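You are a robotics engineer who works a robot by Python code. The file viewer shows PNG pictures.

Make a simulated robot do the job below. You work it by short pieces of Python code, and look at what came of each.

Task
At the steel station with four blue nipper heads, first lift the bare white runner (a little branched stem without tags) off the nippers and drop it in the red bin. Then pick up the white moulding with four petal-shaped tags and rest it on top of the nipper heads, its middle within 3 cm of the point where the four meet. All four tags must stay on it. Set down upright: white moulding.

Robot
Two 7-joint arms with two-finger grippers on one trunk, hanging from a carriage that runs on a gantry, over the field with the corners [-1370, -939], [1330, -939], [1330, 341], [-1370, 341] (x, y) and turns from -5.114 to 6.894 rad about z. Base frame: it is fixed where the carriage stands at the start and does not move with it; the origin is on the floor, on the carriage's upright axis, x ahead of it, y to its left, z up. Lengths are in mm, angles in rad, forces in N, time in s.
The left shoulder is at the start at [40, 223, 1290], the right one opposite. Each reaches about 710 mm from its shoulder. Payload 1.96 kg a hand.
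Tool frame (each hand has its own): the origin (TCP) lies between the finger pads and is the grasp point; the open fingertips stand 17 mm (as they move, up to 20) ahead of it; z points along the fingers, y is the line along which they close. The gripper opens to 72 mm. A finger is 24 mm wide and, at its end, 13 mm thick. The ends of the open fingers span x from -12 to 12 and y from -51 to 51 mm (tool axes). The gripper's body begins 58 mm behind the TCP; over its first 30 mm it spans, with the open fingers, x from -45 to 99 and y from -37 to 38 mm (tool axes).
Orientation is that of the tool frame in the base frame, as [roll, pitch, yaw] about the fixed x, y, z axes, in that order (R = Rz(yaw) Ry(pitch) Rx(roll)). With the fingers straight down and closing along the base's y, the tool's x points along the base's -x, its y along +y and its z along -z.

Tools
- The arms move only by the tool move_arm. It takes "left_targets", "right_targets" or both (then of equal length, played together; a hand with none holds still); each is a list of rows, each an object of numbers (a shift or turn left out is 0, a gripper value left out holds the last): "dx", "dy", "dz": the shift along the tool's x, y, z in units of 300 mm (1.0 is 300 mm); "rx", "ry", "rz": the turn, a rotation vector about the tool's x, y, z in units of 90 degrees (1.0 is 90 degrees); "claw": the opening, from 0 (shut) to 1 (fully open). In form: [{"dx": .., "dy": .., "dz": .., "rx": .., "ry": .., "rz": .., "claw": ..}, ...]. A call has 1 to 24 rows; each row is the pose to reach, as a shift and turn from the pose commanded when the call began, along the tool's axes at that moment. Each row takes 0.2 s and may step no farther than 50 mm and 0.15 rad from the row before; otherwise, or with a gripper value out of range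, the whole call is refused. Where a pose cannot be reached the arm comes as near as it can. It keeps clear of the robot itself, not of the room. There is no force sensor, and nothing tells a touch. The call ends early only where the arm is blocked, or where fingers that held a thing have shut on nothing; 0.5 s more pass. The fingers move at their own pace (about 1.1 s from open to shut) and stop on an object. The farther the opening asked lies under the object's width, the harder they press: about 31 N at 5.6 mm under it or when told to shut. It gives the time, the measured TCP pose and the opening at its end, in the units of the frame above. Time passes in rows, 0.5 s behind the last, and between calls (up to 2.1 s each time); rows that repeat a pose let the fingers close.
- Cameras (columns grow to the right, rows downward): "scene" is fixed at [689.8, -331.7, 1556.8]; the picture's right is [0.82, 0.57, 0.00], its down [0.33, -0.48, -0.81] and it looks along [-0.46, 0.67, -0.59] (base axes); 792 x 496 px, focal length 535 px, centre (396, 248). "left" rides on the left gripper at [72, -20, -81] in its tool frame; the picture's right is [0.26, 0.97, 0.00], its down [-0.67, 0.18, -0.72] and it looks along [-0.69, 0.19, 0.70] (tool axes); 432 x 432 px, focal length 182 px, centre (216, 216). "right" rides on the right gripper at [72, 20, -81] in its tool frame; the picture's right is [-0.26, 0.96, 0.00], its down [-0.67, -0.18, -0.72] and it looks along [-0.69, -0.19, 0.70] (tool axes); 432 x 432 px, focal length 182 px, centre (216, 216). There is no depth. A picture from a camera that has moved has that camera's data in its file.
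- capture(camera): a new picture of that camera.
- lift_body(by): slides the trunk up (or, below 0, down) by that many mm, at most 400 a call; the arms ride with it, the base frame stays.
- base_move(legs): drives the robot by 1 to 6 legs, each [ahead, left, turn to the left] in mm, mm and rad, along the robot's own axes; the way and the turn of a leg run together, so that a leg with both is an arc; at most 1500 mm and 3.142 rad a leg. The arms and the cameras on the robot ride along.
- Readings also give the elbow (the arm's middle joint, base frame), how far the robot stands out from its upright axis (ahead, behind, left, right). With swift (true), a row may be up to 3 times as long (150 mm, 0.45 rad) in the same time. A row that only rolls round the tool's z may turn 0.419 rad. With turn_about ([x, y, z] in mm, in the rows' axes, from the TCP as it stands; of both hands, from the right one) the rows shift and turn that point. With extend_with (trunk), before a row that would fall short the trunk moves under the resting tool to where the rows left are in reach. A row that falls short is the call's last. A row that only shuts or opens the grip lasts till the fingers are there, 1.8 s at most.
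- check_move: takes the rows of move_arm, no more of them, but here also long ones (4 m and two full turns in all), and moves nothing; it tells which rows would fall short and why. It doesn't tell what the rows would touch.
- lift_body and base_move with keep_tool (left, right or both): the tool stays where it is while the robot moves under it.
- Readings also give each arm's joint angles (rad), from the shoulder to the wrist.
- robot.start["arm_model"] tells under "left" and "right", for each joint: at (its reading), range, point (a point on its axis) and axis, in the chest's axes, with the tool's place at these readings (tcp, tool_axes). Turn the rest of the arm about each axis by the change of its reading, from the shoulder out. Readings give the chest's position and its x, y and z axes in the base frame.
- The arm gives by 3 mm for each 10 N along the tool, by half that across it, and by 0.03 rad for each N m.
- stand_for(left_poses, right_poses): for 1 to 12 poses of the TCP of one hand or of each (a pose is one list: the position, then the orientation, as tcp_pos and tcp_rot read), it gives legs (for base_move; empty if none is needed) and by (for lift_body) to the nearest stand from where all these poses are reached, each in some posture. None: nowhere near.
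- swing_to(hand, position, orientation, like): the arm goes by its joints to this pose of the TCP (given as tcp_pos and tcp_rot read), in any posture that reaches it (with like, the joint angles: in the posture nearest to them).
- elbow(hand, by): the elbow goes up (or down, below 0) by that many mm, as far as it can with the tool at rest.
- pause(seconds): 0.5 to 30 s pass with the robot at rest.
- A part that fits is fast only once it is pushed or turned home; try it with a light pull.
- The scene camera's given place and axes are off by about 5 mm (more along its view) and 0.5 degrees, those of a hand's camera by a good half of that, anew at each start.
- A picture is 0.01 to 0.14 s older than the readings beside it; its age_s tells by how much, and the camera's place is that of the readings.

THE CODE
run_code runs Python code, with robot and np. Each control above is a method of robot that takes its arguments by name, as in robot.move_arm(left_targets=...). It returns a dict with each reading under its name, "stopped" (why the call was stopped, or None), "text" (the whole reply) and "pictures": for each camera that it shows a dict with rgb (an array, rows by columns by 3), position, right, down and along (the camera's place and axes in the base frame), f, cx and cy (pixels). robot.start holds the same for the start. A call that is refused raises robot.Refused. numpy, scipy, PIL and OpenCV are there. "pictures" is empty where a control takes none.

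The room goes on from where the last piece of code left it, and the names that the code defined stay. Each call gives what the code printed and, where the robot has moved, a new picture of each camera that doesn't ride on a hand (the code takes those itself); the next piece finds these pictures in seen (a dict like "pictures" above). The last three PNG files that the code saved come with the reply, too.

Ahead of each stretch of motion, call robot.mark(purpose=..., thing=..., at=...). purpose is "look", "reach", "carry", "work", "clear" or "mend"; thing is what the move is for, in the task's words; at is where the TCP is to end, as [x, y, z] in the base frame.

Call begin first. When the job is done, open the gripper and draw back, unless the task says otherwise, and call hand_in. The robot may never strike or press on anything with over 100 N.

Request:
begin()

```text
The code runs in /workdir/runs/start0.
time_s: 0.0
left_tcp_pos: [265.8, 368.8, 1330.4]
left_tcp_rot: [3.142, 0.001, 3.141]
left_width: 71.9
left_joint angles: [2.96, -0.25, -1.042, 1.906, -0.946, -1.22, -0.122]
left_elbow: [100.2, 180.0, 1544.2]
right_tcp_pos: [254.1, 16.1, 1324.5]
right_tcp_rot: [3.141, 0.0, 3.141]
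right_width: 71.8
right_joint angles: [2.791, 0.003, 1.3, 1.662, 1.087, -1.187, 0.229]
right_elbow: [137.5, -197.8, 1534.5]
trunk travel left (down, up): [-613.0, 227.0]
robot x, y, heading: [3.9, -1.2, 0.002]
stands out: [311.0, 94.0, 420.0, 280.0]
chest position: [-0.9, -0.3, 1289.7]
chest axes: [[1.0, 0.0, 0.0], [0.0, 1.0, 0.0], [0.0, 0.0, 1.0]]
at 0 s; pictures: scene
```

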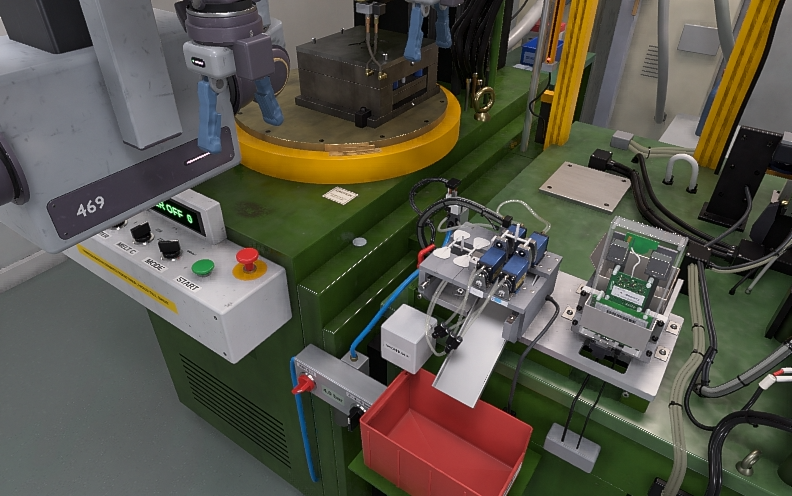

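```python
from PIL import Image
import cv2, json
print(robot.start.keys())
print(robot.start['arm_model'])
def cap(c):
    r=robot.capture(camera=c)
    return r['pictures'][c]
s=cap('scene'); L=cap('left'); R=cap('right')
for p in (s,L,R):
    print({k:v for k,v in p.items() if k!='rgb'})
def zoom(p,box,k,name):
    im=Image.fromarray(p['rgb'] if isinstance(p,dict) else p).crop(box)
    im=im.resize((im.width*k,im.height*k),Image.BICUBIC); im.save(name)
zoom(s,(400,180,580,340),6,'a.png')
zoom(L,(0,0,432,432),2,'b.png')
zoom(R,(0,0,432,432),2,'c.png')
```

```text
dict_keys(['stopped', 'text', 'time_s', 'left_tcp_pos', 'left_tcp_rot', 'left_width', 'left_joint angles', 'left_elbow', 'right_tcp_pos', 'right_tcp_rot', 'right_width', 'right_joint angles', 'right_elbow', 'trunk travel left (down, up)', 'robot x, y, heading', 'stands out', 'chest position', 'chest axes', 'pictures', 'arm_model'])
{'left': {'at': [2.96008, -0.25045, -1.04266, 1.90642, -0.94632, -1.21999, -0.1213], 'range': [[-1.15192, 2.96706], [-0.40143, 2.56563], [-2.56563, 2.56563], [0.03491, 2.51327], [-1.46608, 1.46608], [-2.00713, 2.00713], [-3.00197, 3.00197]], 'point': [[40.0, 157.9, 0.0], [40.0, 222.7, 0.0], [53.7, 203.3, 74.5], [100.4, 181.3, 251.6], [201.1, 360.3, 236.7], [265.8, 368.2, 212.8], [265.8, 368.2, 157.8]], 'axis': [[0.0, -1.0, 0.0], [-0.9836, 0.0, 0.1806], [-0.1749, 0.2478, -0.9529], [-0.827, 0.4882, 0.2788], [0.3412, 0.0417, 0.9391], [0.121, -0.9926, 0.0001], [0.0, 0.0001, 1.0]], 'slides': [False, False, False, False, False, False, False], 'tcp': [265.8, 368.2, 39.8], 'tool_axes': [[-1.0, 0.0, 0.0], [0.0, 1.0, -0.0001], [0.0, -0.0001, -1.0]]}, 'right': {'at': [2.79096, 0.00279, 1.30027, 1.6612, 1.08734, -1.18717, 0.22794], 'range': [[-1.15192, 2.96706], [-0.40143, 2.56563], [-2.56563,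 2.56563], [0.03491, 2.51327], [-1.46608, 1.46608], [-2.00713, 2.00713], [-3.00197, 3.00197]], 'point': [[40.0, -157.9, 0.0], [40.0, -222.7, 0.0], [66.9, -222.9, 73.4], [136.5, -196.7, 242.3], [191.5, 1.5, 232.6], [254.2, 16.1, 206.6], [254.2, 16.1, 151.6]], 'axis': [[0.0, -1.0, 0.0], [0.9391, 0.0, -0.3436], [0.3436, -0.0028, 0.9391], [-0.9047, 0.2672, 0.3318], [-0.3649, -0.0842, -0.9272], [0.2259, -0.9742, -0.0004], [-0.0003, 0.0004, -1.0]], 'slides': [False, False, False, False, False, False, False], 'tcp': [254.1, 16.1, 33.6], 'tool_axes': [[-1.0, 0.0001, 0.0003], [0.0001, 1.0, 0.0004], [-0.0003, 0.0004, -1.0]]}}
{'position': array([ 689.8, -331.7, 1556.8]), 'right': array([0.8221, 0.5693, 0.    ]), 'down': array([ 0.3343, -0.4827, -0.8095]), 'along': array([-0.4608,  0.6655, -0.5871]), 'f': 534.6, 'cx': 396.0, 'cy': 248.0, 'age_s': 0.049}
{'position': array([ 194.5,  349.2, 1409.6]), 'right': array([-2.616e-01,  9.652e-01,  3.000e-04]), 'down': array([0.6739, 0.1824, 0.716 ]), 'along': array([ 0.691 ,  0.1875, -0.6981]), 'f': 181.6, 'cx': 216.0, 'cy': 216.0, 'age_s': 0.028}
{'position': array([ 182.8,   35. , 1403.6]), 'right': array([ 2.629e-01,  9.648e-01, -1.000e-04]), 'down': array([ 0.6734, -0.1834,  0.7161]), 'along': array([ 0.6909, -0.1884, -0.698 ]), 'f': 181.6, 'cx': 216.0, 'cy': 216.0, 'age_s': 0.032}
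at 0 s; pictures: a.png, b.png, c.png
```

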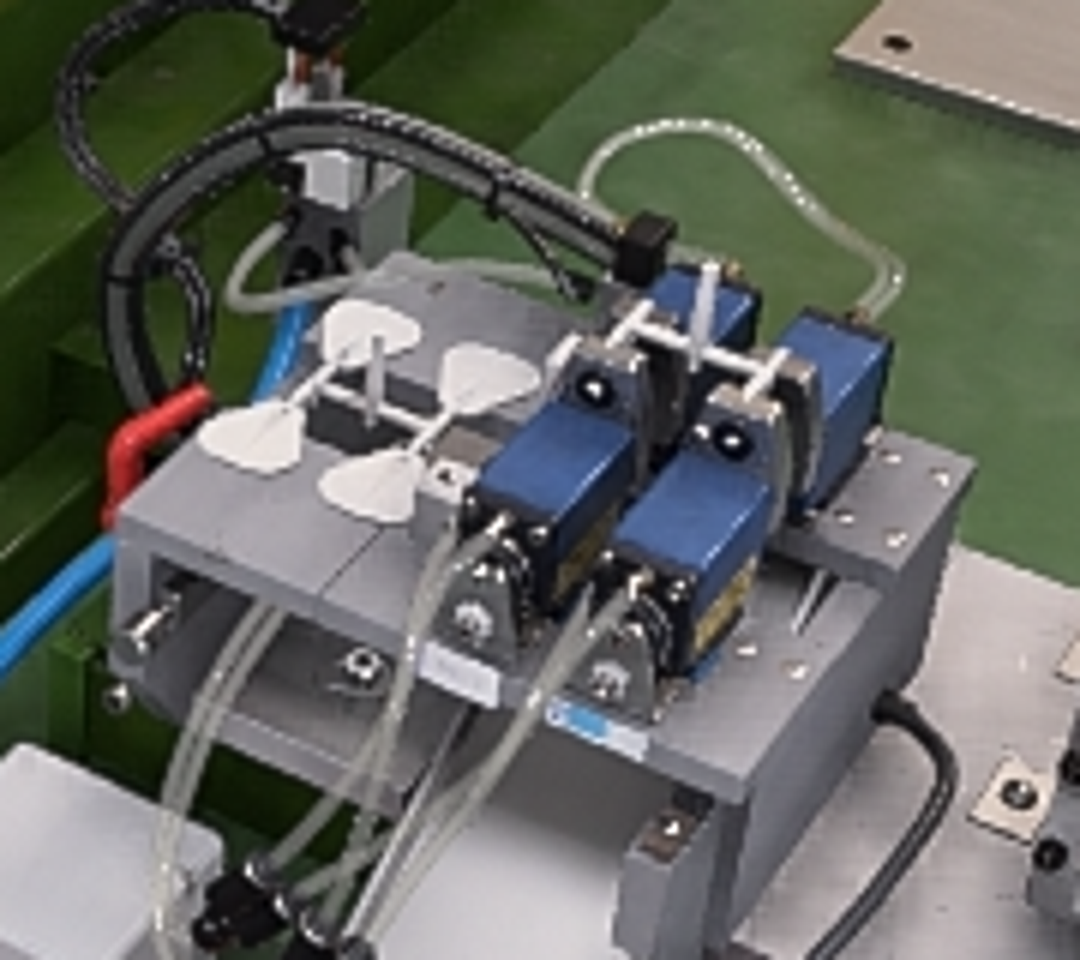

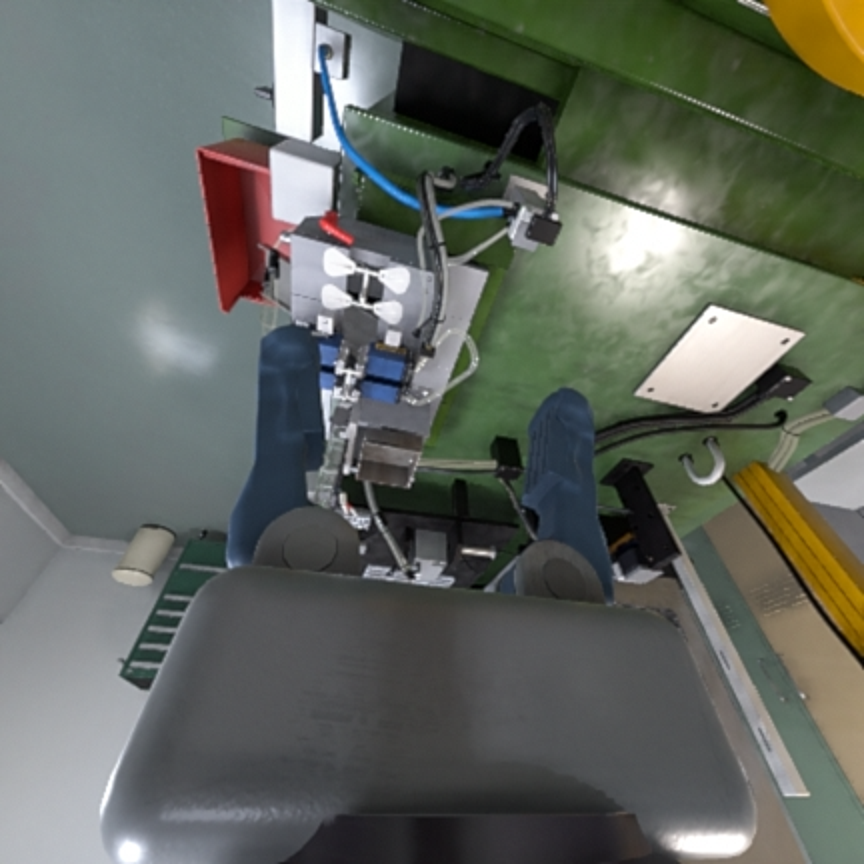

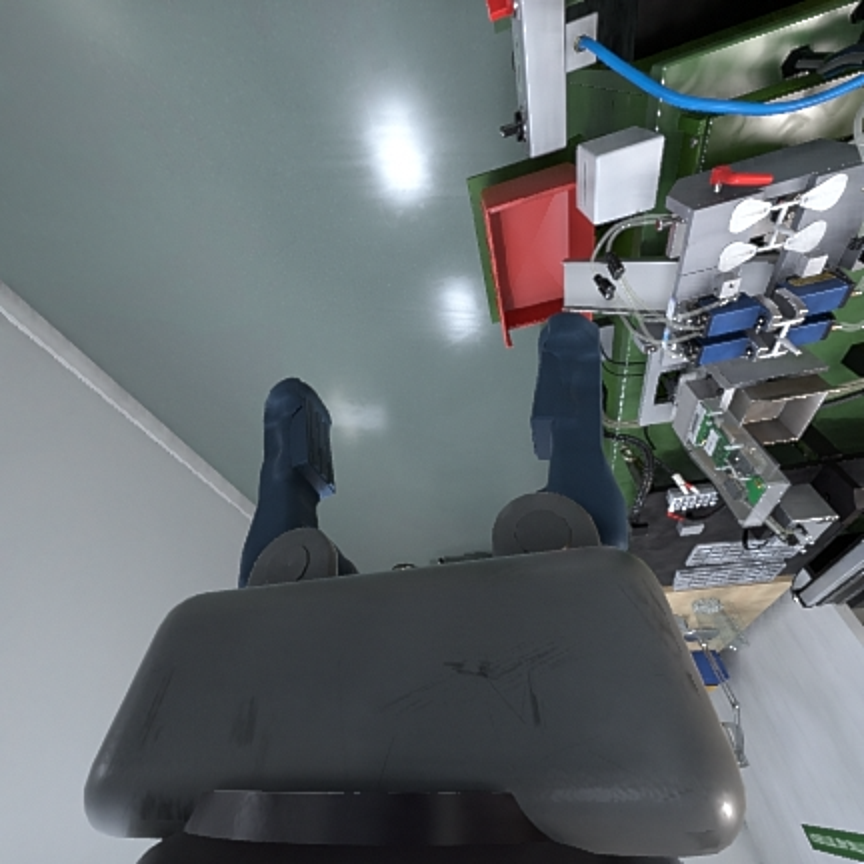

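```python
def avg(c,n=6):
    ps=[cap(c) for _ in range(n)]
    p=dict(ps[-1]); p['rgb']=np.mean([q['rgb'].astype(float) for q in ps],0).round().astype(np.uint8)
    return p
s=avg('scene');L=avg('left');R=avg('right')
s0,L0,R0=s,L,R
zoom(s,(425,205,555,285),9,'a.png')
zoom(L,(140,110,230,210),10,'b.png')
zoom(R,(340,80,432,190),10,'c.png')
```

```text
at 0 s; pictures: a.png, b.png, c.png
```

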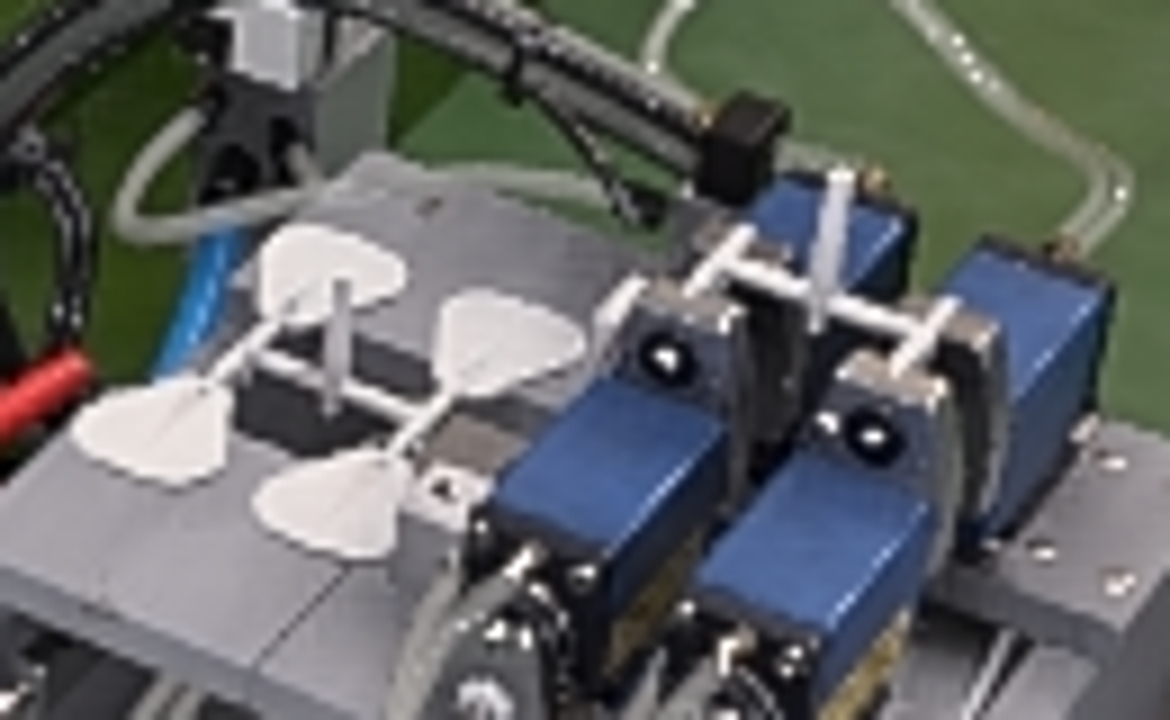

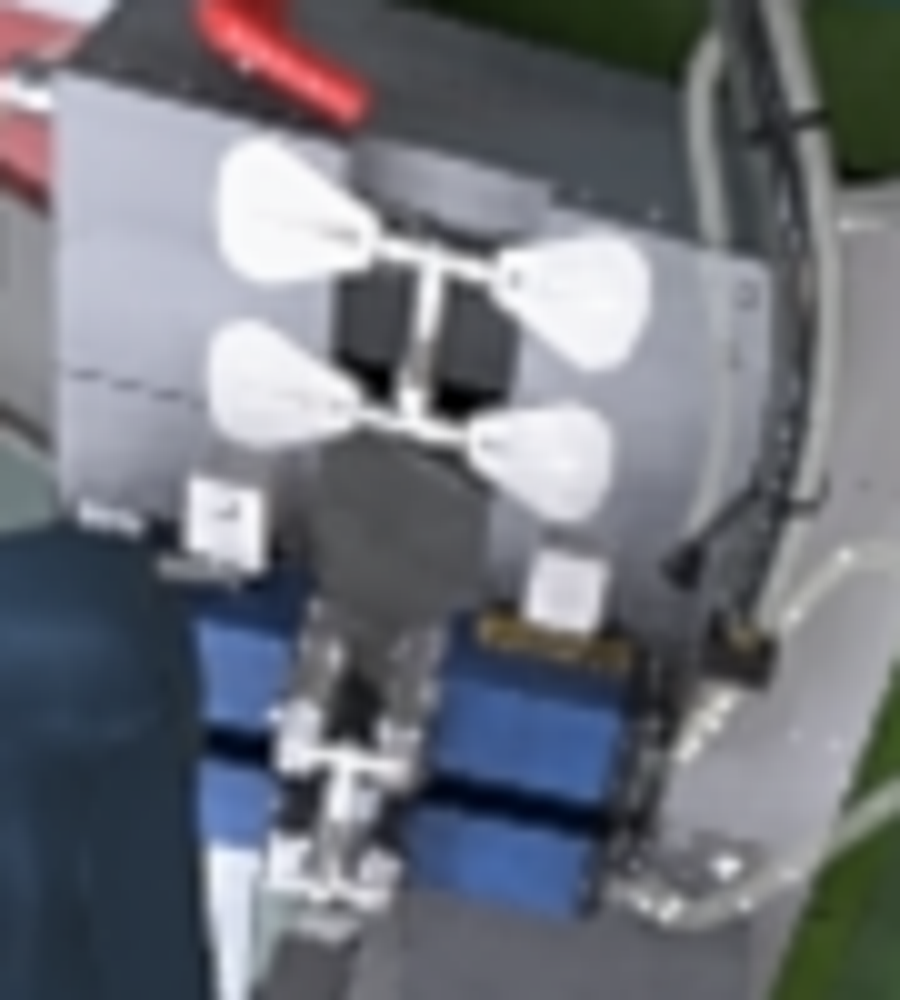

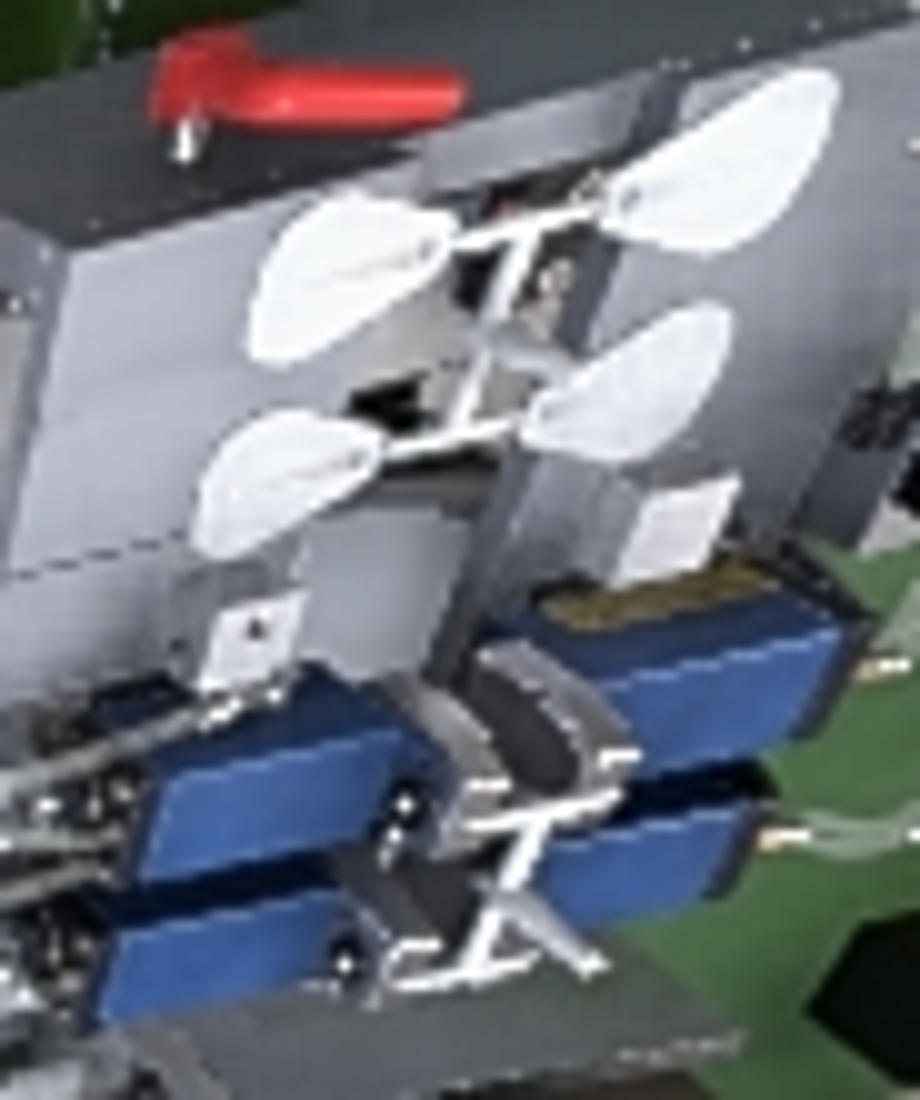

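```python
def ray(p,u,v):
    d=p['along']+p['right']*(u-p['cx'])/p['f']+p['down']*(v-p['cy'])/p['f']
    return np.array(p['position'],float),d/np.linalg.norm(d)
def proj(p,X):
    d=np.array(X,float)-p['position']; z=d@p['along']
    return np.array([p['cx']+p['f']*(d@p['right'])/z,p['cy']+p['f']*(d@p['down'])/z]).T
def tri(obs):
    A=np.zeros((3,3));b=np.zeros(3)
    for p,(u,v) in obs:
        o,d=ray(p,u,v);M=np.eye(3)-np.outer(d,d);A+=M;b+=M@o
    X=np.linalg.solve(A,b)
    return X,[np.round(proj(p,X)-uv,1).tolist() for p,uv in obs]
def atz(p,uv,z):
    o,d=ray(p,*uv);return o+d*(z-o[2])/d[2]
S=lambda x,y:(s0,(425+x/9,205+y/9))
Lz=lambda x,y:(L0,(140+x/10,110+y/10))
Rz=lambda x,y:(R0,(340+x/10,80+y/10))
pts={
'run top':[S(841,175),Rz(595,965)],
'run jA':[S(722,262),Lz(345,757),Rz(535,812)],
'run jB':[S(928,332),Lz(328,890),Rz(468,975)],
'run mid':[S(822,297),Rz(503,897)],
'm jA':[S(248,350),Lz(433,257),Rz(527,228)],
'm jB':[S(425,420),Lz(410,425),Rz(455,437)],
'm top':[S(342,280),Rz(580,370)],
'm mid':[S(335,385),Rz(490,335)],
'red tip':[S(80,365),Lz(355,110),Rz(460,95)],
'post':[S(443,487),Lz(228,513),Rz(257,627)],
}
for k,o in pts.items():
    X,e=tri(o);print(k,X.round(1),e)
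    if len(o)==3: print('    LR',tri(o[1:])[0].round(1),tri(o[1:])[1])
zoom(s,(330,290,570,496),5,'a.png')
zoom(R,(220,50,350,190),7,'b.png')
zoom(L,(85,55,185,170),8,'c.png')
```

```text
run top [ 459.9  318.8 1114.4] [[-1.0, 1.6], [1.8, 0.7]]
run jA [ 442.9  321.6 1088. ] [[0.4, 1.9], [-1.1, -1.2], [3.5, 0.5]]
    LR [ 449.9  323.7 1079. ] [[0.2, -0.9], [0.1, 1.1]]
run jB [ 480.5  321.9 1089. ] [[0.6, 1.6], [-1.0, -1.2], [2.9, 0.6]]
    LR [ 487.8  324.  1081. ] [[0.2, -0.9], [0.1, 1.1]]
run mid [ 460.1  318.1 1090.1] [[-1.1, 1.7], [1.7, 0.7]]
m jA [ 354.7  321.1 1033.9] [[0.8, 1.9], [-1.5, -1.8], [3.9, -0.1]]
    LR [ 360.5  323.7 1022.1] [[0.2, -0.9], [-0.2, 1.2]]
m jB [ 391.8  321.4 1033.7] [[0.9, 1.5], [-1.2, -1.7], [3.1, 0.3]]
    LR [ 397.9  324.  1023.5] [[0.2, -1.0], [-0.1, 1.2]]
m top [ 370.9  317.1 1059. ] [[-1.2, 1.6], [2.1, 0.6]]
m mid [ 371.7  316.5 1036.5] [[-1.2, 1.4], [1.8, 0.6]]
red tip [ 330.3  302.5 1031.9] [[1.2, 1.6], [-1.5, -2.6], [3.4, 0.4]]
    LR [ 335.2  304.8 1021.2] [[0.2, -1.5], [-0.3, 1.8]]
post [ 413.4  286.1 1049.3] [[1.3, 1.8], [-1.7, -2.0], [3.4, 0.3]]
    LR [ 421.5  288.3 1037.6] [[0.2, -1.1], [-0.0, 1.3]]
at 0 s; pictures: a.png, b.png, c.png
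```

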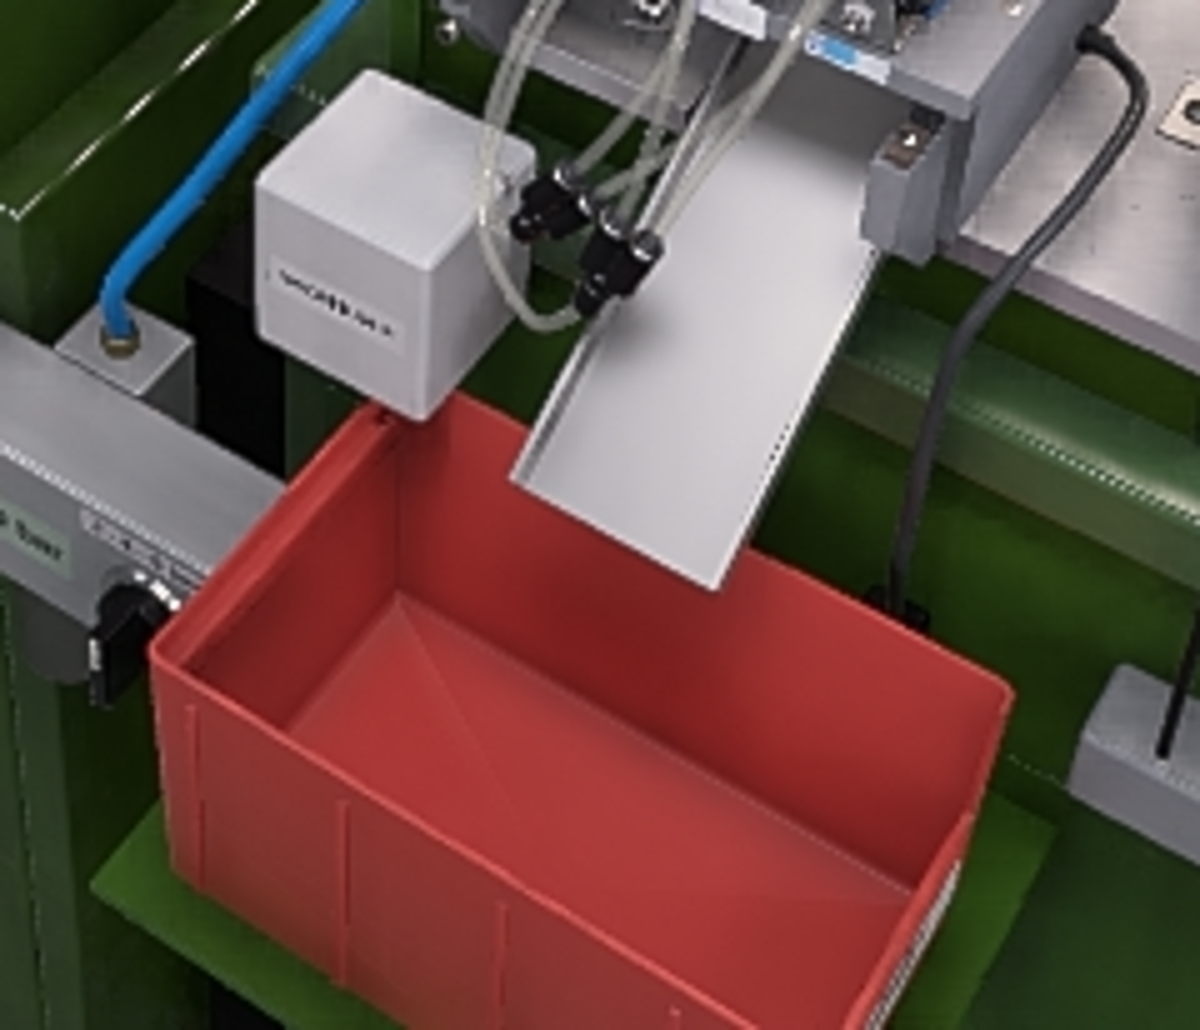

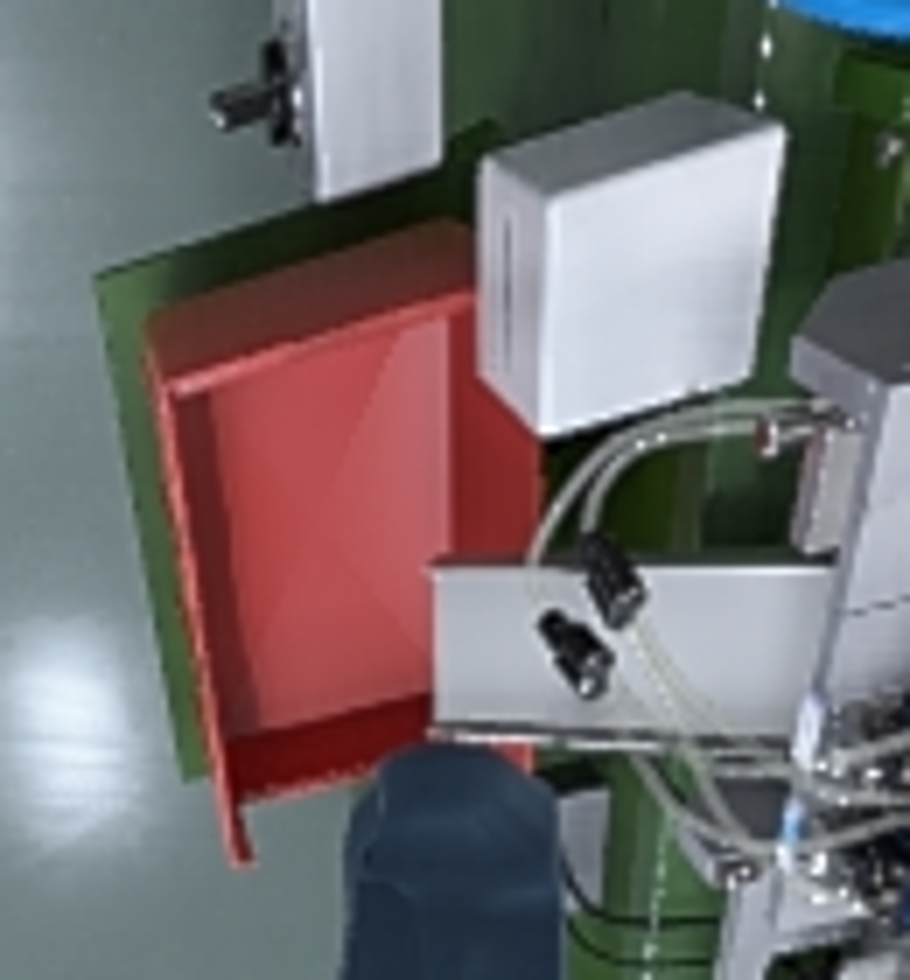

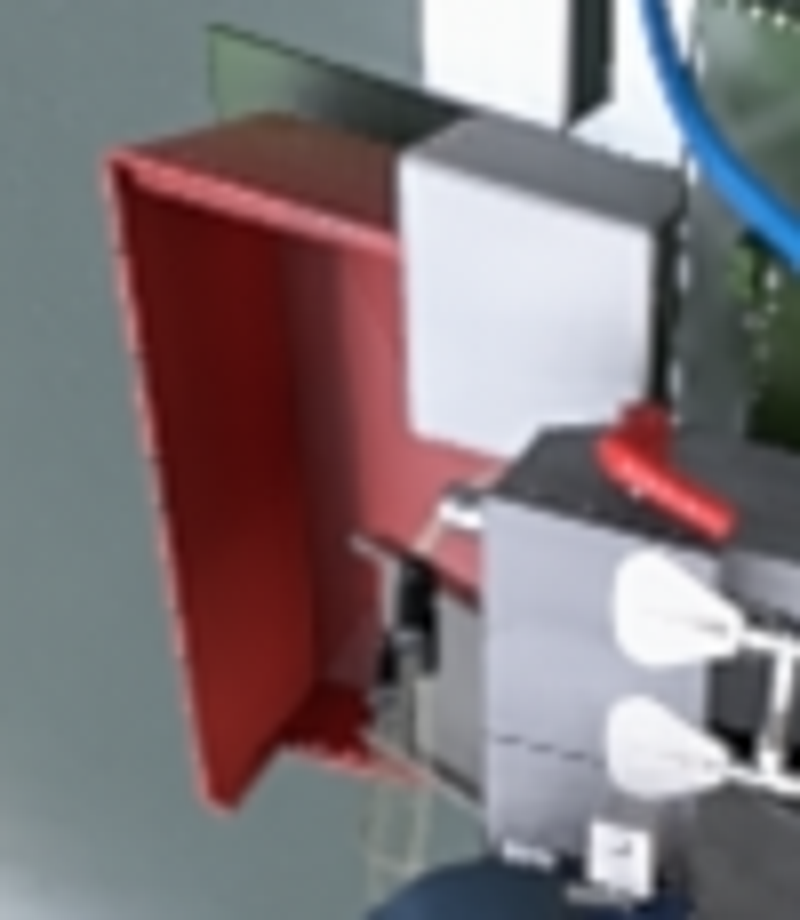

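```python
S2=lambda x,y:(s0,(330+x/5,290+y/5))
R2=lambda x,y:(R0,(220+x/7,50+y/7))
L2=lambda x,y:(L0,(85+x/8,55+y/8))
pts.update({
'bin c1':[S2(153,652),L2(108,157),R2(170,392)],
'chute1':[S2(513,478),L2(355,540),R2(432,570)],
'chute2':[S2(717,587),R2(432,738)],
'box1':[S2(258,180),L2(402,158),R2(550,203)],
'box2':[S2(428,268),L2(413,430),R2(540,435)],
'box3':[S2(368,70),L2(650,230),R2(783,128)],
'shelf':[S2(90,886),L2(208,25),R2(94,277)],
'plate1':[(s0,(400+117/6,180+512/6)),Lz(55,75),Rz(72,255)],
})
for k in list(pts)[10:]:
    o=pts[k];X,e=tri(o);print(k,X.round(1),e)
zb=tri(pts['bin c1'])[0][2]
for uv in [(153,652),(1013,690),(975,815),(440,385)]:
    print(atz(*S2(*uv),zb).round())
print(tri([L2(218,812),R2(240,865)]))
zoom(s,(520,120,720,250),6,'a.png')
zoom(L,(300,130,432,260),7,'b.png')
zoom(s,(280,300,420,450),7,'c.png')
```

```text
bin c1 [346.   75.2 828.7] [[3.6, 1.1], [-2.9, -2.6], [1.0, -0.8]]
chute1 [423.  162.9 880.2] [[2.6, 0.7], [-1.8, -2.0], [1.1, -0.1]]
chute2 [493.5 157.9 885.2] [[-0.0, 0.0], [0.0, 0.0]]
box1 [301.7 193.  917.1] [[2.4, 1.8], [-2.9, -3.1], [2.6, -0.8]]
box2 [369.8 193.2 915.8] [[2.3, 1.5], [-2.4, -2.5], [2.2, -0.3]]
box3 [300.9 259.5 917.4] [[1.9, 1.6], [-2.2, -2.5], [2.9, -0.9]]
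shelf [326.9  57.9 701.3] [[3.9, 1.3], [-3.0, -3.1], [1.2, -0.8]]
plate1 [ 339.5  245.  1030.4] [[1.8, 1.8], [-2.4, -2.9], [3.3, 0.0]]
[340.  74. 829.]
[573. 217. 829.]
[581. 169. 829.]
[355. 220. 829.]
(array([593.49015726,  75.07822567, 804.5472942 ]), [[0.1, -0.7], [0.1, 0.6]])
at 0 s; pictures: a.png, b.png, c.png
```

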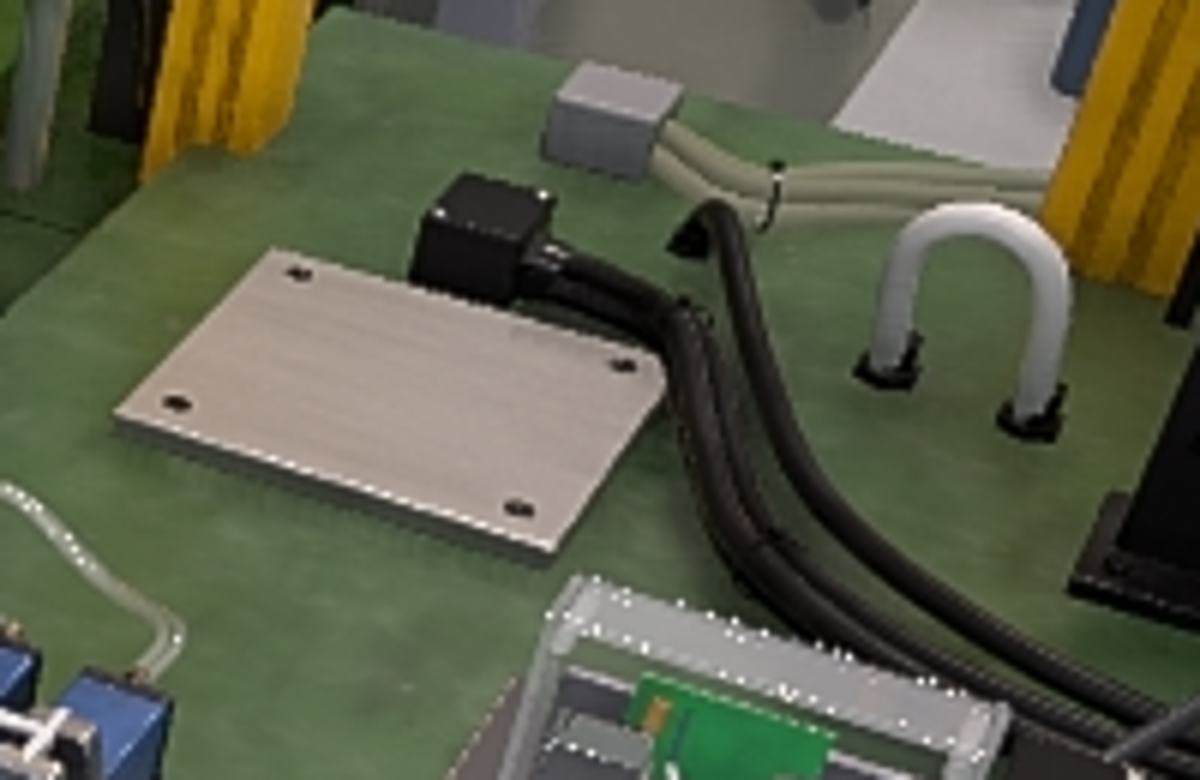

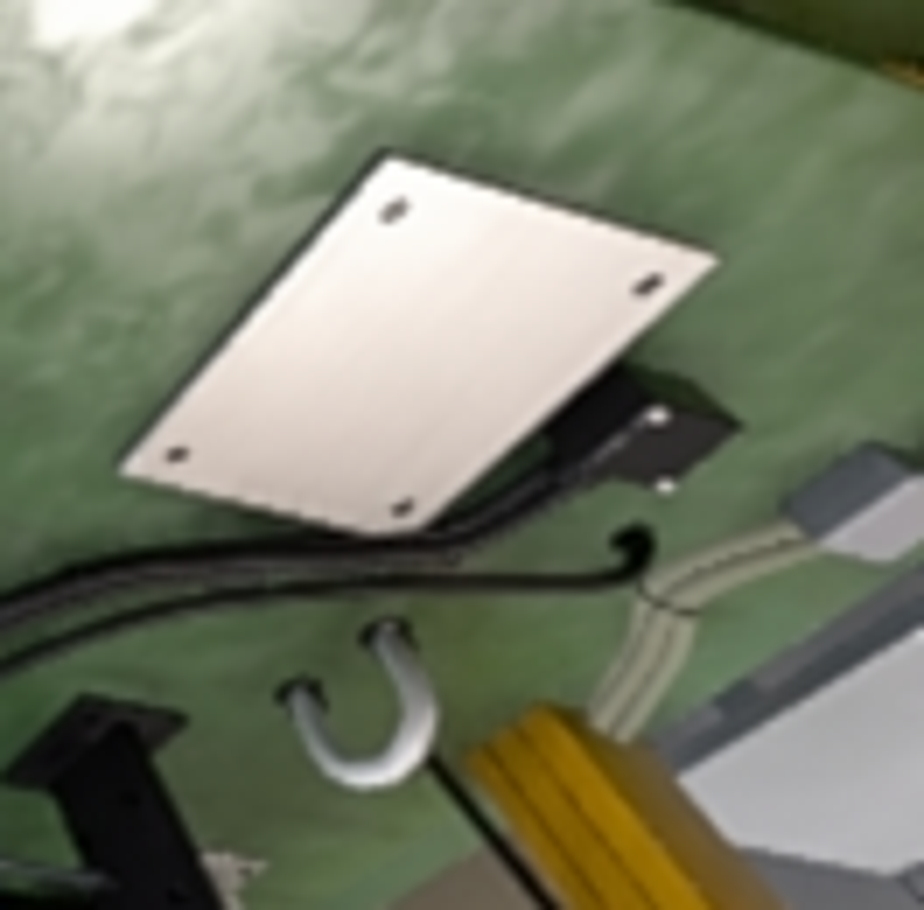

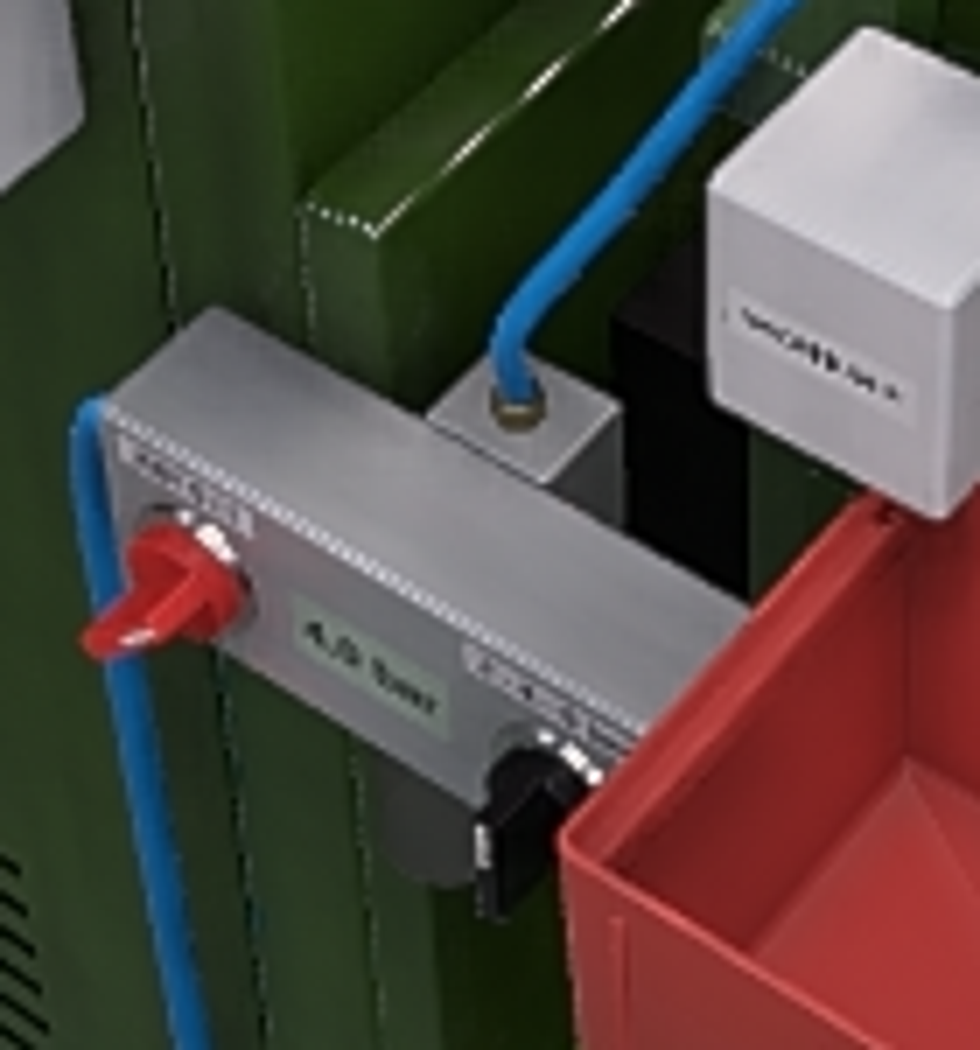

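```python
from scipy.optimize import least_squares
from scipy.spatial.transform import Rotation as Rot
S3=lambda x,y:(s0,(520+x/6,120+y/6))
L3=lambda x,y:(L0,(300+x/7,130+y/7))
pts.update({'h1':[S3(177,403),L3(394,210)],'h2':[S3(299,272),L3(648,285)],'h3':[S3(623,364),L3(402,507)],'h4':[S3(518,508),L3(177,455)]})
s0['n']='s';L0['n']='L';R0['n']='R'
def corr(p,c):
    B=np.array([p['right'],p['down'],p['along']]).T
    q=dict(p);q['position']=p['position']+B@c[:3]
    B2=B@Rot.from_rotvec(c[3:6]).as_matrix()
    q['right'],q['down'],q['along']=B2.T
    return q
sig={'s':np.array([4,4,8,.007,.007,.007]),'L':np.array([2.5,2.5,3,.005,.005,.005]),'R':np.array([2.5,2.5,3,.005,.005,.005])}
def ba(pts,extra=None):
    ks=list(pts);X0=np.array([tri(pts[k])[0] for k in ks])
    def un(x):
        return {n:x[6*i:6*i+6]*sig[n] for i,n in enumerate('sLR')},dict(zip(ks,x[18:].reshape(-1,3)))
    def f(x):
        C,X=un(x);r=[x[:18]]
        for k in ks:
            for p,uv in pts[k]:
                r.append((proj(corr(p,C[p['n']]),X[k])-uv)/0.4)
        if extra: r.append(extra(C,X))
        return np.concatenate(r)
    o=least_squares(f,np.r_[np.zeros(18),X0.ravel()])
    print('cost',o.cost,'cams',o.x[:18].round(1))
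    return un(o.x)
C,X=ba(pts,lambda C,X:np.array([X['h1'][2]-X['h3'][2],X['h2'][2]-X['h4'][2]])/1)
for k in X: print(k,X[k].round(1))
def Rm(rpy): return Rot.from_euler('xyz',rpy).as_matrix()
P0=np.array(robot.start['left_tcp_pos']);R0t=Rm(robot.start['left_tcp_rot'])
def row(P,Pc,Rc,Rt=None,claw=None):
    d=Rc.T@(np.array(P,float)-Pc)/300
    r=dict(dx=float(d[0]),dy=float(d[1]),dz=float(d[2]))
    if Rt is not None:
        v=Rot.from_matrix(Rc.T@Rt).as_rotvec()/(np.pi/2); r.update(rx=float(v[0]),ry=float(v[1]),rz=float(v[2]))
    if claw is not None: r['claw']=float(claw)
    return r
way=[(463,322,1170),(463,322,1112),(463,322,1160),(480,150,1120),(490,115,920),(480,150,1120),(374,322,1150),(374,322,1058),(374,322,1150),(463,322,1150),(463,322,1112)]
print(robot.check_move(left_targets=[row(w,P0,R0t) for w in way])['text'])
```

```text
cost 13.360621584370184 cams [ 0.4  0.9  0.5 -0.9  0.5 -1.4 -0.1 -0.6 -0.6  0.6 -0.7 -0.5  0.4  0.6
 -0.3  0.4 -0.3  0.8]
run top [ 464.6  321.6 1109.6]
run jA [ 446.4  321.1 1084.1]
run jB [ 484.   321.3 1085.4]
run mid [ 465.   321.2 1085. ]
m jA [ 357.7  321.3 1028.4]
m jB [ 395.   321.7 1028.6]
m top [ 375.4  322.2 1051.2]
m mid [ 376.3  321.8 1028.2]
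red tip [ 332.8  303.1 1026.1]
post [ 416.7  285.5 1044.8]
bin c1 [349.   73.6 821.8]
chute1 [426.6 161.9 874.1]
chute2 [500.1 161.  876. ]
box1 [304.3 192.6 910.3]
box2 [373.1 192.6 909.8]
box3 [303.5 259.6 910.3]
shelf [329.9  56.6 693. ]
plate1 [ 342.3  244.7 1024.9]
h1 [348.4 833.1 896.6]
h2 [348.3 973.7 897.1]
h3 [488.7 973.8 896.7]
h4 [488.7 832.5 897.1]
every row is in reach
at 0 s; pictures: scene
```

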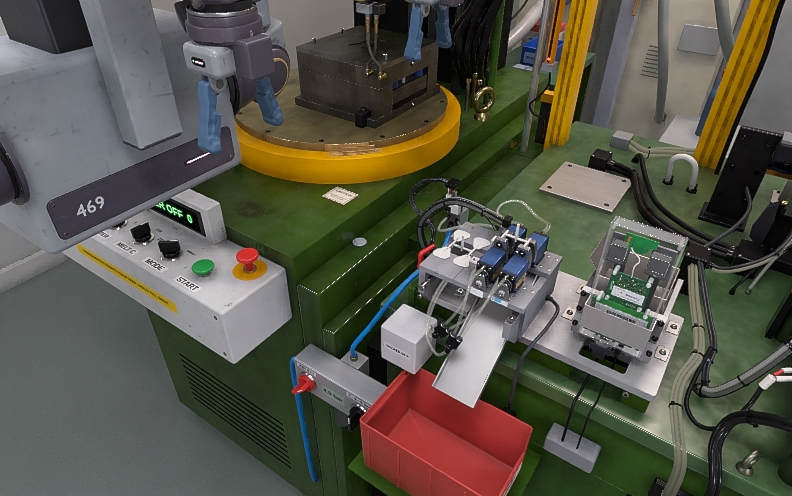

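```python
Pc=P0.copy();Rc=R0t.copy();clawc=1.0
def go(way,claw=None,vmax=40,n=None,hold=0,smooth=None):
    """one flowing move through the way points (corners rounded), eased at both ends"""
    global Pc,clawc,last
    W=np.array([Pc]+[np.array(w,float) for w in way])
    if len(W)>2:
        out=[W[0]]
        for i in range(1,len(W)-1):
            a,b,c=W[i-1:i+2];la=np.linalg.norm(a-b);lc=np.linalg.norm(c-b)
            r=smooth or 40
            p=b+(a-b)/la*min(r,la/2);q=b+(c-b)/lc*min(r,lc/2)
            out+=[(1-t)**2*p+2*t*(1-t)*b+t*t*q for t in np.linspace(0,1,15)]
        W=np.array(out+[W[-1]])
    sl=np.r_[0,np.cumsum(np.linalg.norm(np.diff(W,axis=0),axis=1))]
    n=n or max(3,int(np.ceil(sl[-1]*1.5/vmax)))
    t=np.arange(1,n+1)/n;u=3*t**2-2*t**3
    Ps=np.array([np.interp(u*sl[-1],sl,W[:,k]) for k in range(3)]).T
    rows=[row(P,Pc,Rc,claw=claw) for P in Ps]
    rows+=rows[-1:]*hold
    last=robot.move_arm(left_targets=rows)
    Pc=Ps[-1].copy()
    if claw is not None: clawc=claw
    print('stopped',last['stopped'],'cmd',Pc.round(1),'tcp',last['left_tcp_pos'],last['left_tcp_rot'],'w',last['left_width'],'elbow',last['left_elbow'],'t',last['time_s'])
    return last
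robot.mark(purpose='reach',thing='bare white runner',at=[465,321.5,1160])
r=go([(465,321.5,1160)],claw=0.45)
print(r['text'])
s1=avg('scene');L1=avg('left');R1=avg('right');s1['n']='s';L1['n']='L';R1['n']='R'
zoom(L1,(0,0,432,432),2,'a.png')
zoom(L1,(130,50,300,260),5,'b.png')
zoom(s1,(440,130,590,290),6,'c.png')
```

```text
stopped None cmd [ 465.   321.5 1160. ] tcp [464.9, 321.7, 1160.1] [3.142, -0.001, 3.141] w 32.2 elbow [249.4, 231.2, 1448.3] t 2.6
time_s: 2.6
left_tcp_pos: [464.9, 321.7, 1160.1]
left_tcp_rot: [3.142, -0.001, 3.141]
left_width: 32.2
left_joint angles: [2.295, -0.031, -0.588, 1.351, -0.764, -0.895, 0.246]
left_elbow: [249.4, 231.2, 1448.3]
right_tcp_pos: [254.1, 16.1, 1324.5]
right_tcp_rot: [3.141, 0.0, 3.141]
right_width: 71.8
right_joint angles: [2.789, 0.003, 1.302, 1.663, 1.087, -1.185, 0.229]
right_elbow: [137.5, -197.8, 1534.5]
left joints allow a turn about the tool's z of: [3.665, -4.014]
trunk travel left (down, up): [-613.0, 227.0]
robot x, y, heading: [3.9, -1.2, 0.002]
stands out: [511.0, 94.0, 379.0, 280.0]
chest position: [-0.9, -0.3, 1290.2]
chest axes: [[1.0, 0.0, 0.0], [0.0, 1.0, 0.0], [0.0, 0.0, 1.0]]
at 3 s; pictures: scene, a.png, b.png, c.png
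```

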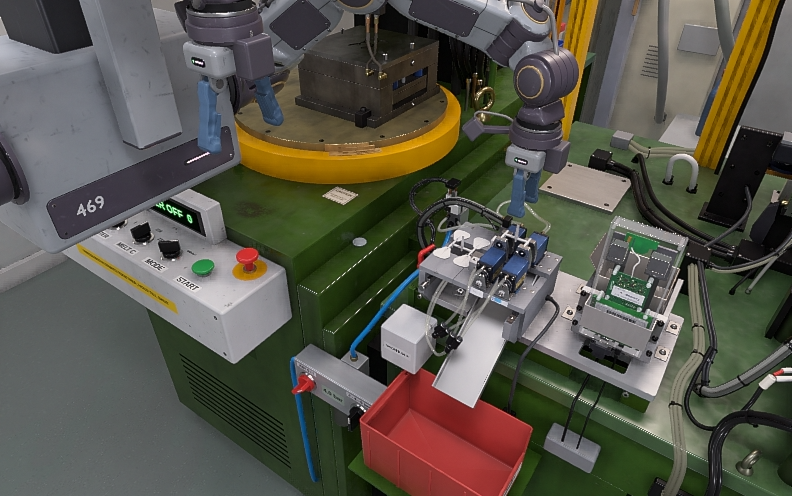

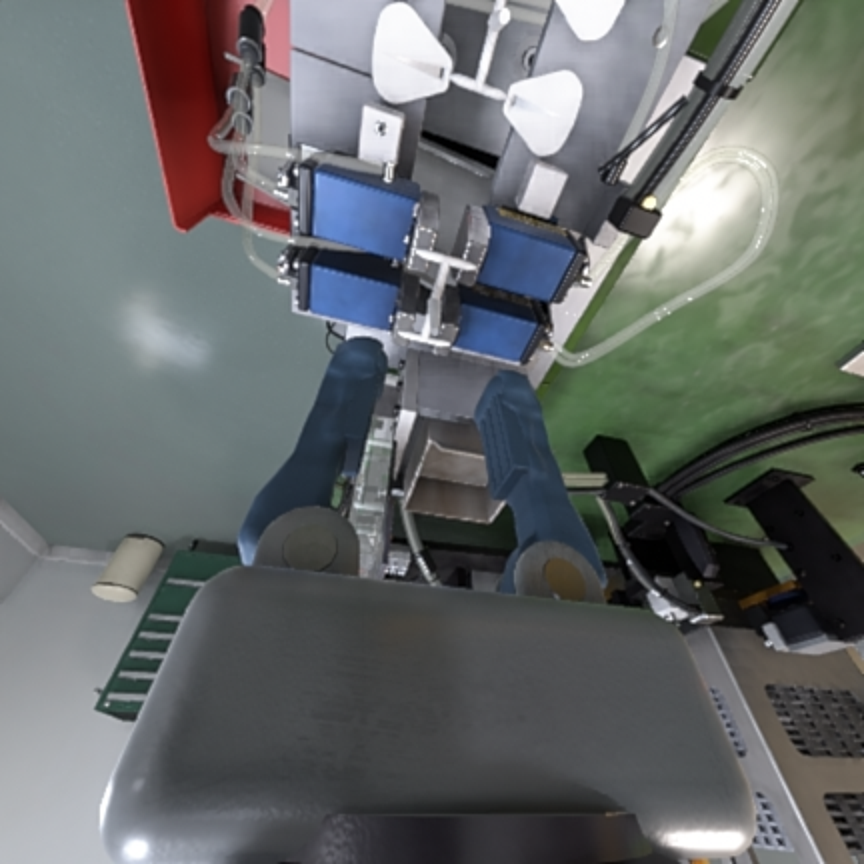

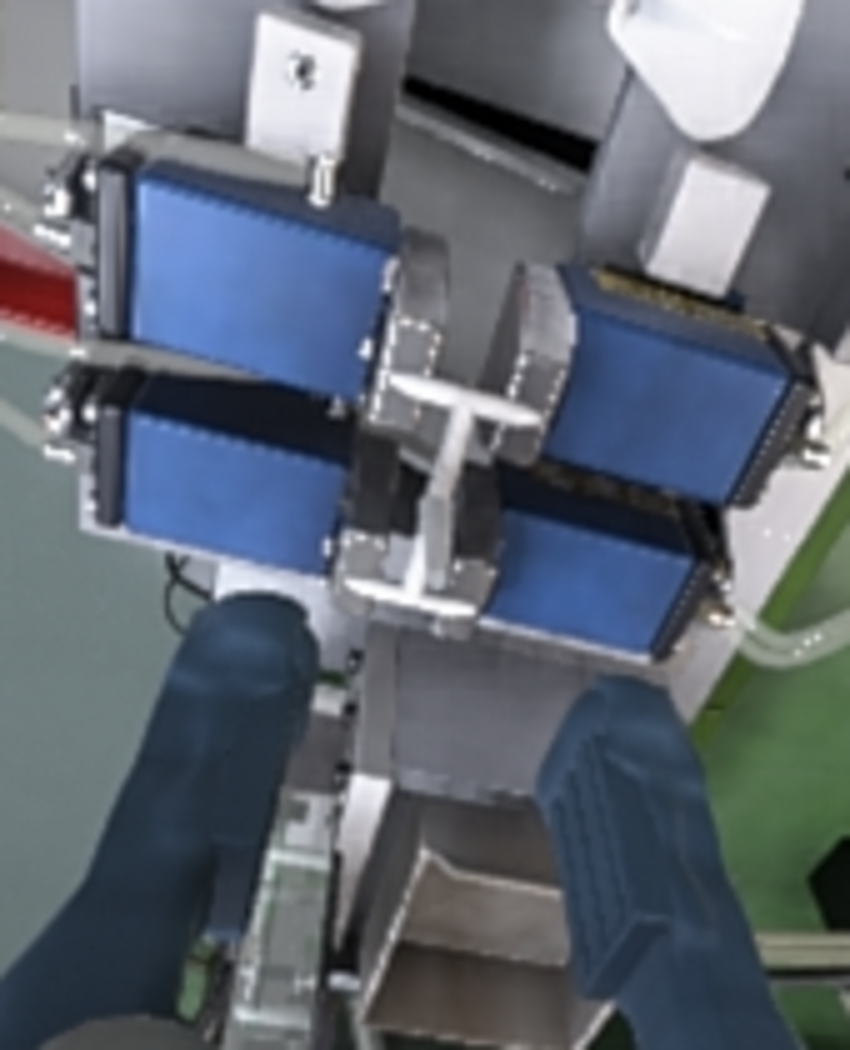

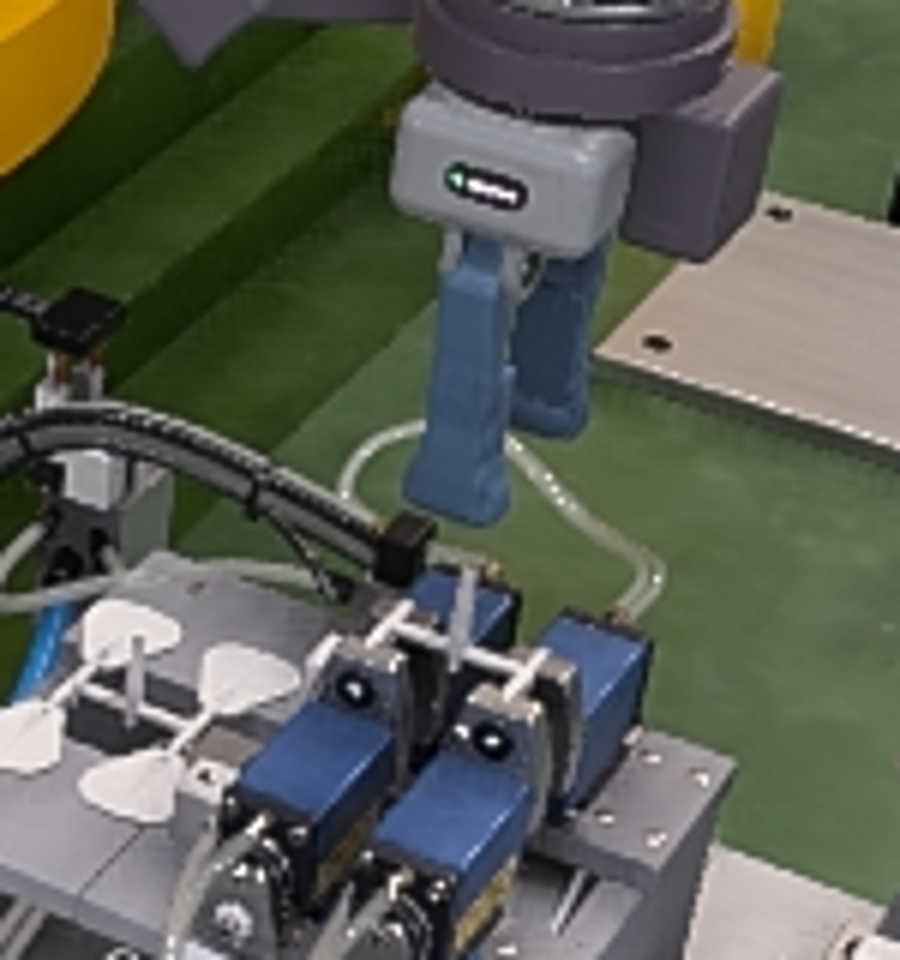

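```python
zoom(L1,(185,105,255,185),12,'a.png')
zoom(L1,(175,0,305,90),8,'b.png')
zoom(s1,(495,175,555,260),12,'c.png')
for k in ['run top','run jA','run jB','m jB','m top','post']:
    uv=proj(corr(L1,C['L']),X[k]);print(k,uv.round(1),((uv-[185,105])*12).round(),((uv-[175,0])*8).round())
```

```text
run top [216.6 165.7] [379. 729.] [ 333. 1326.]
run jA [221.9 130.5] [443. 306.] [ 375. 1044.]
run jB [211.  170.1] [313. 781.] [ 288. 1361.]
m jB [238.5  44.9] [ 642. -721.] [508. 359.]
m top [251.8   9.1] [  802. -1150.] [614.  73.]
post [190.1  65. ] [  61. -480.] [121. 520.]
at 3 s; pictures: a.png, b.png, c.png
```

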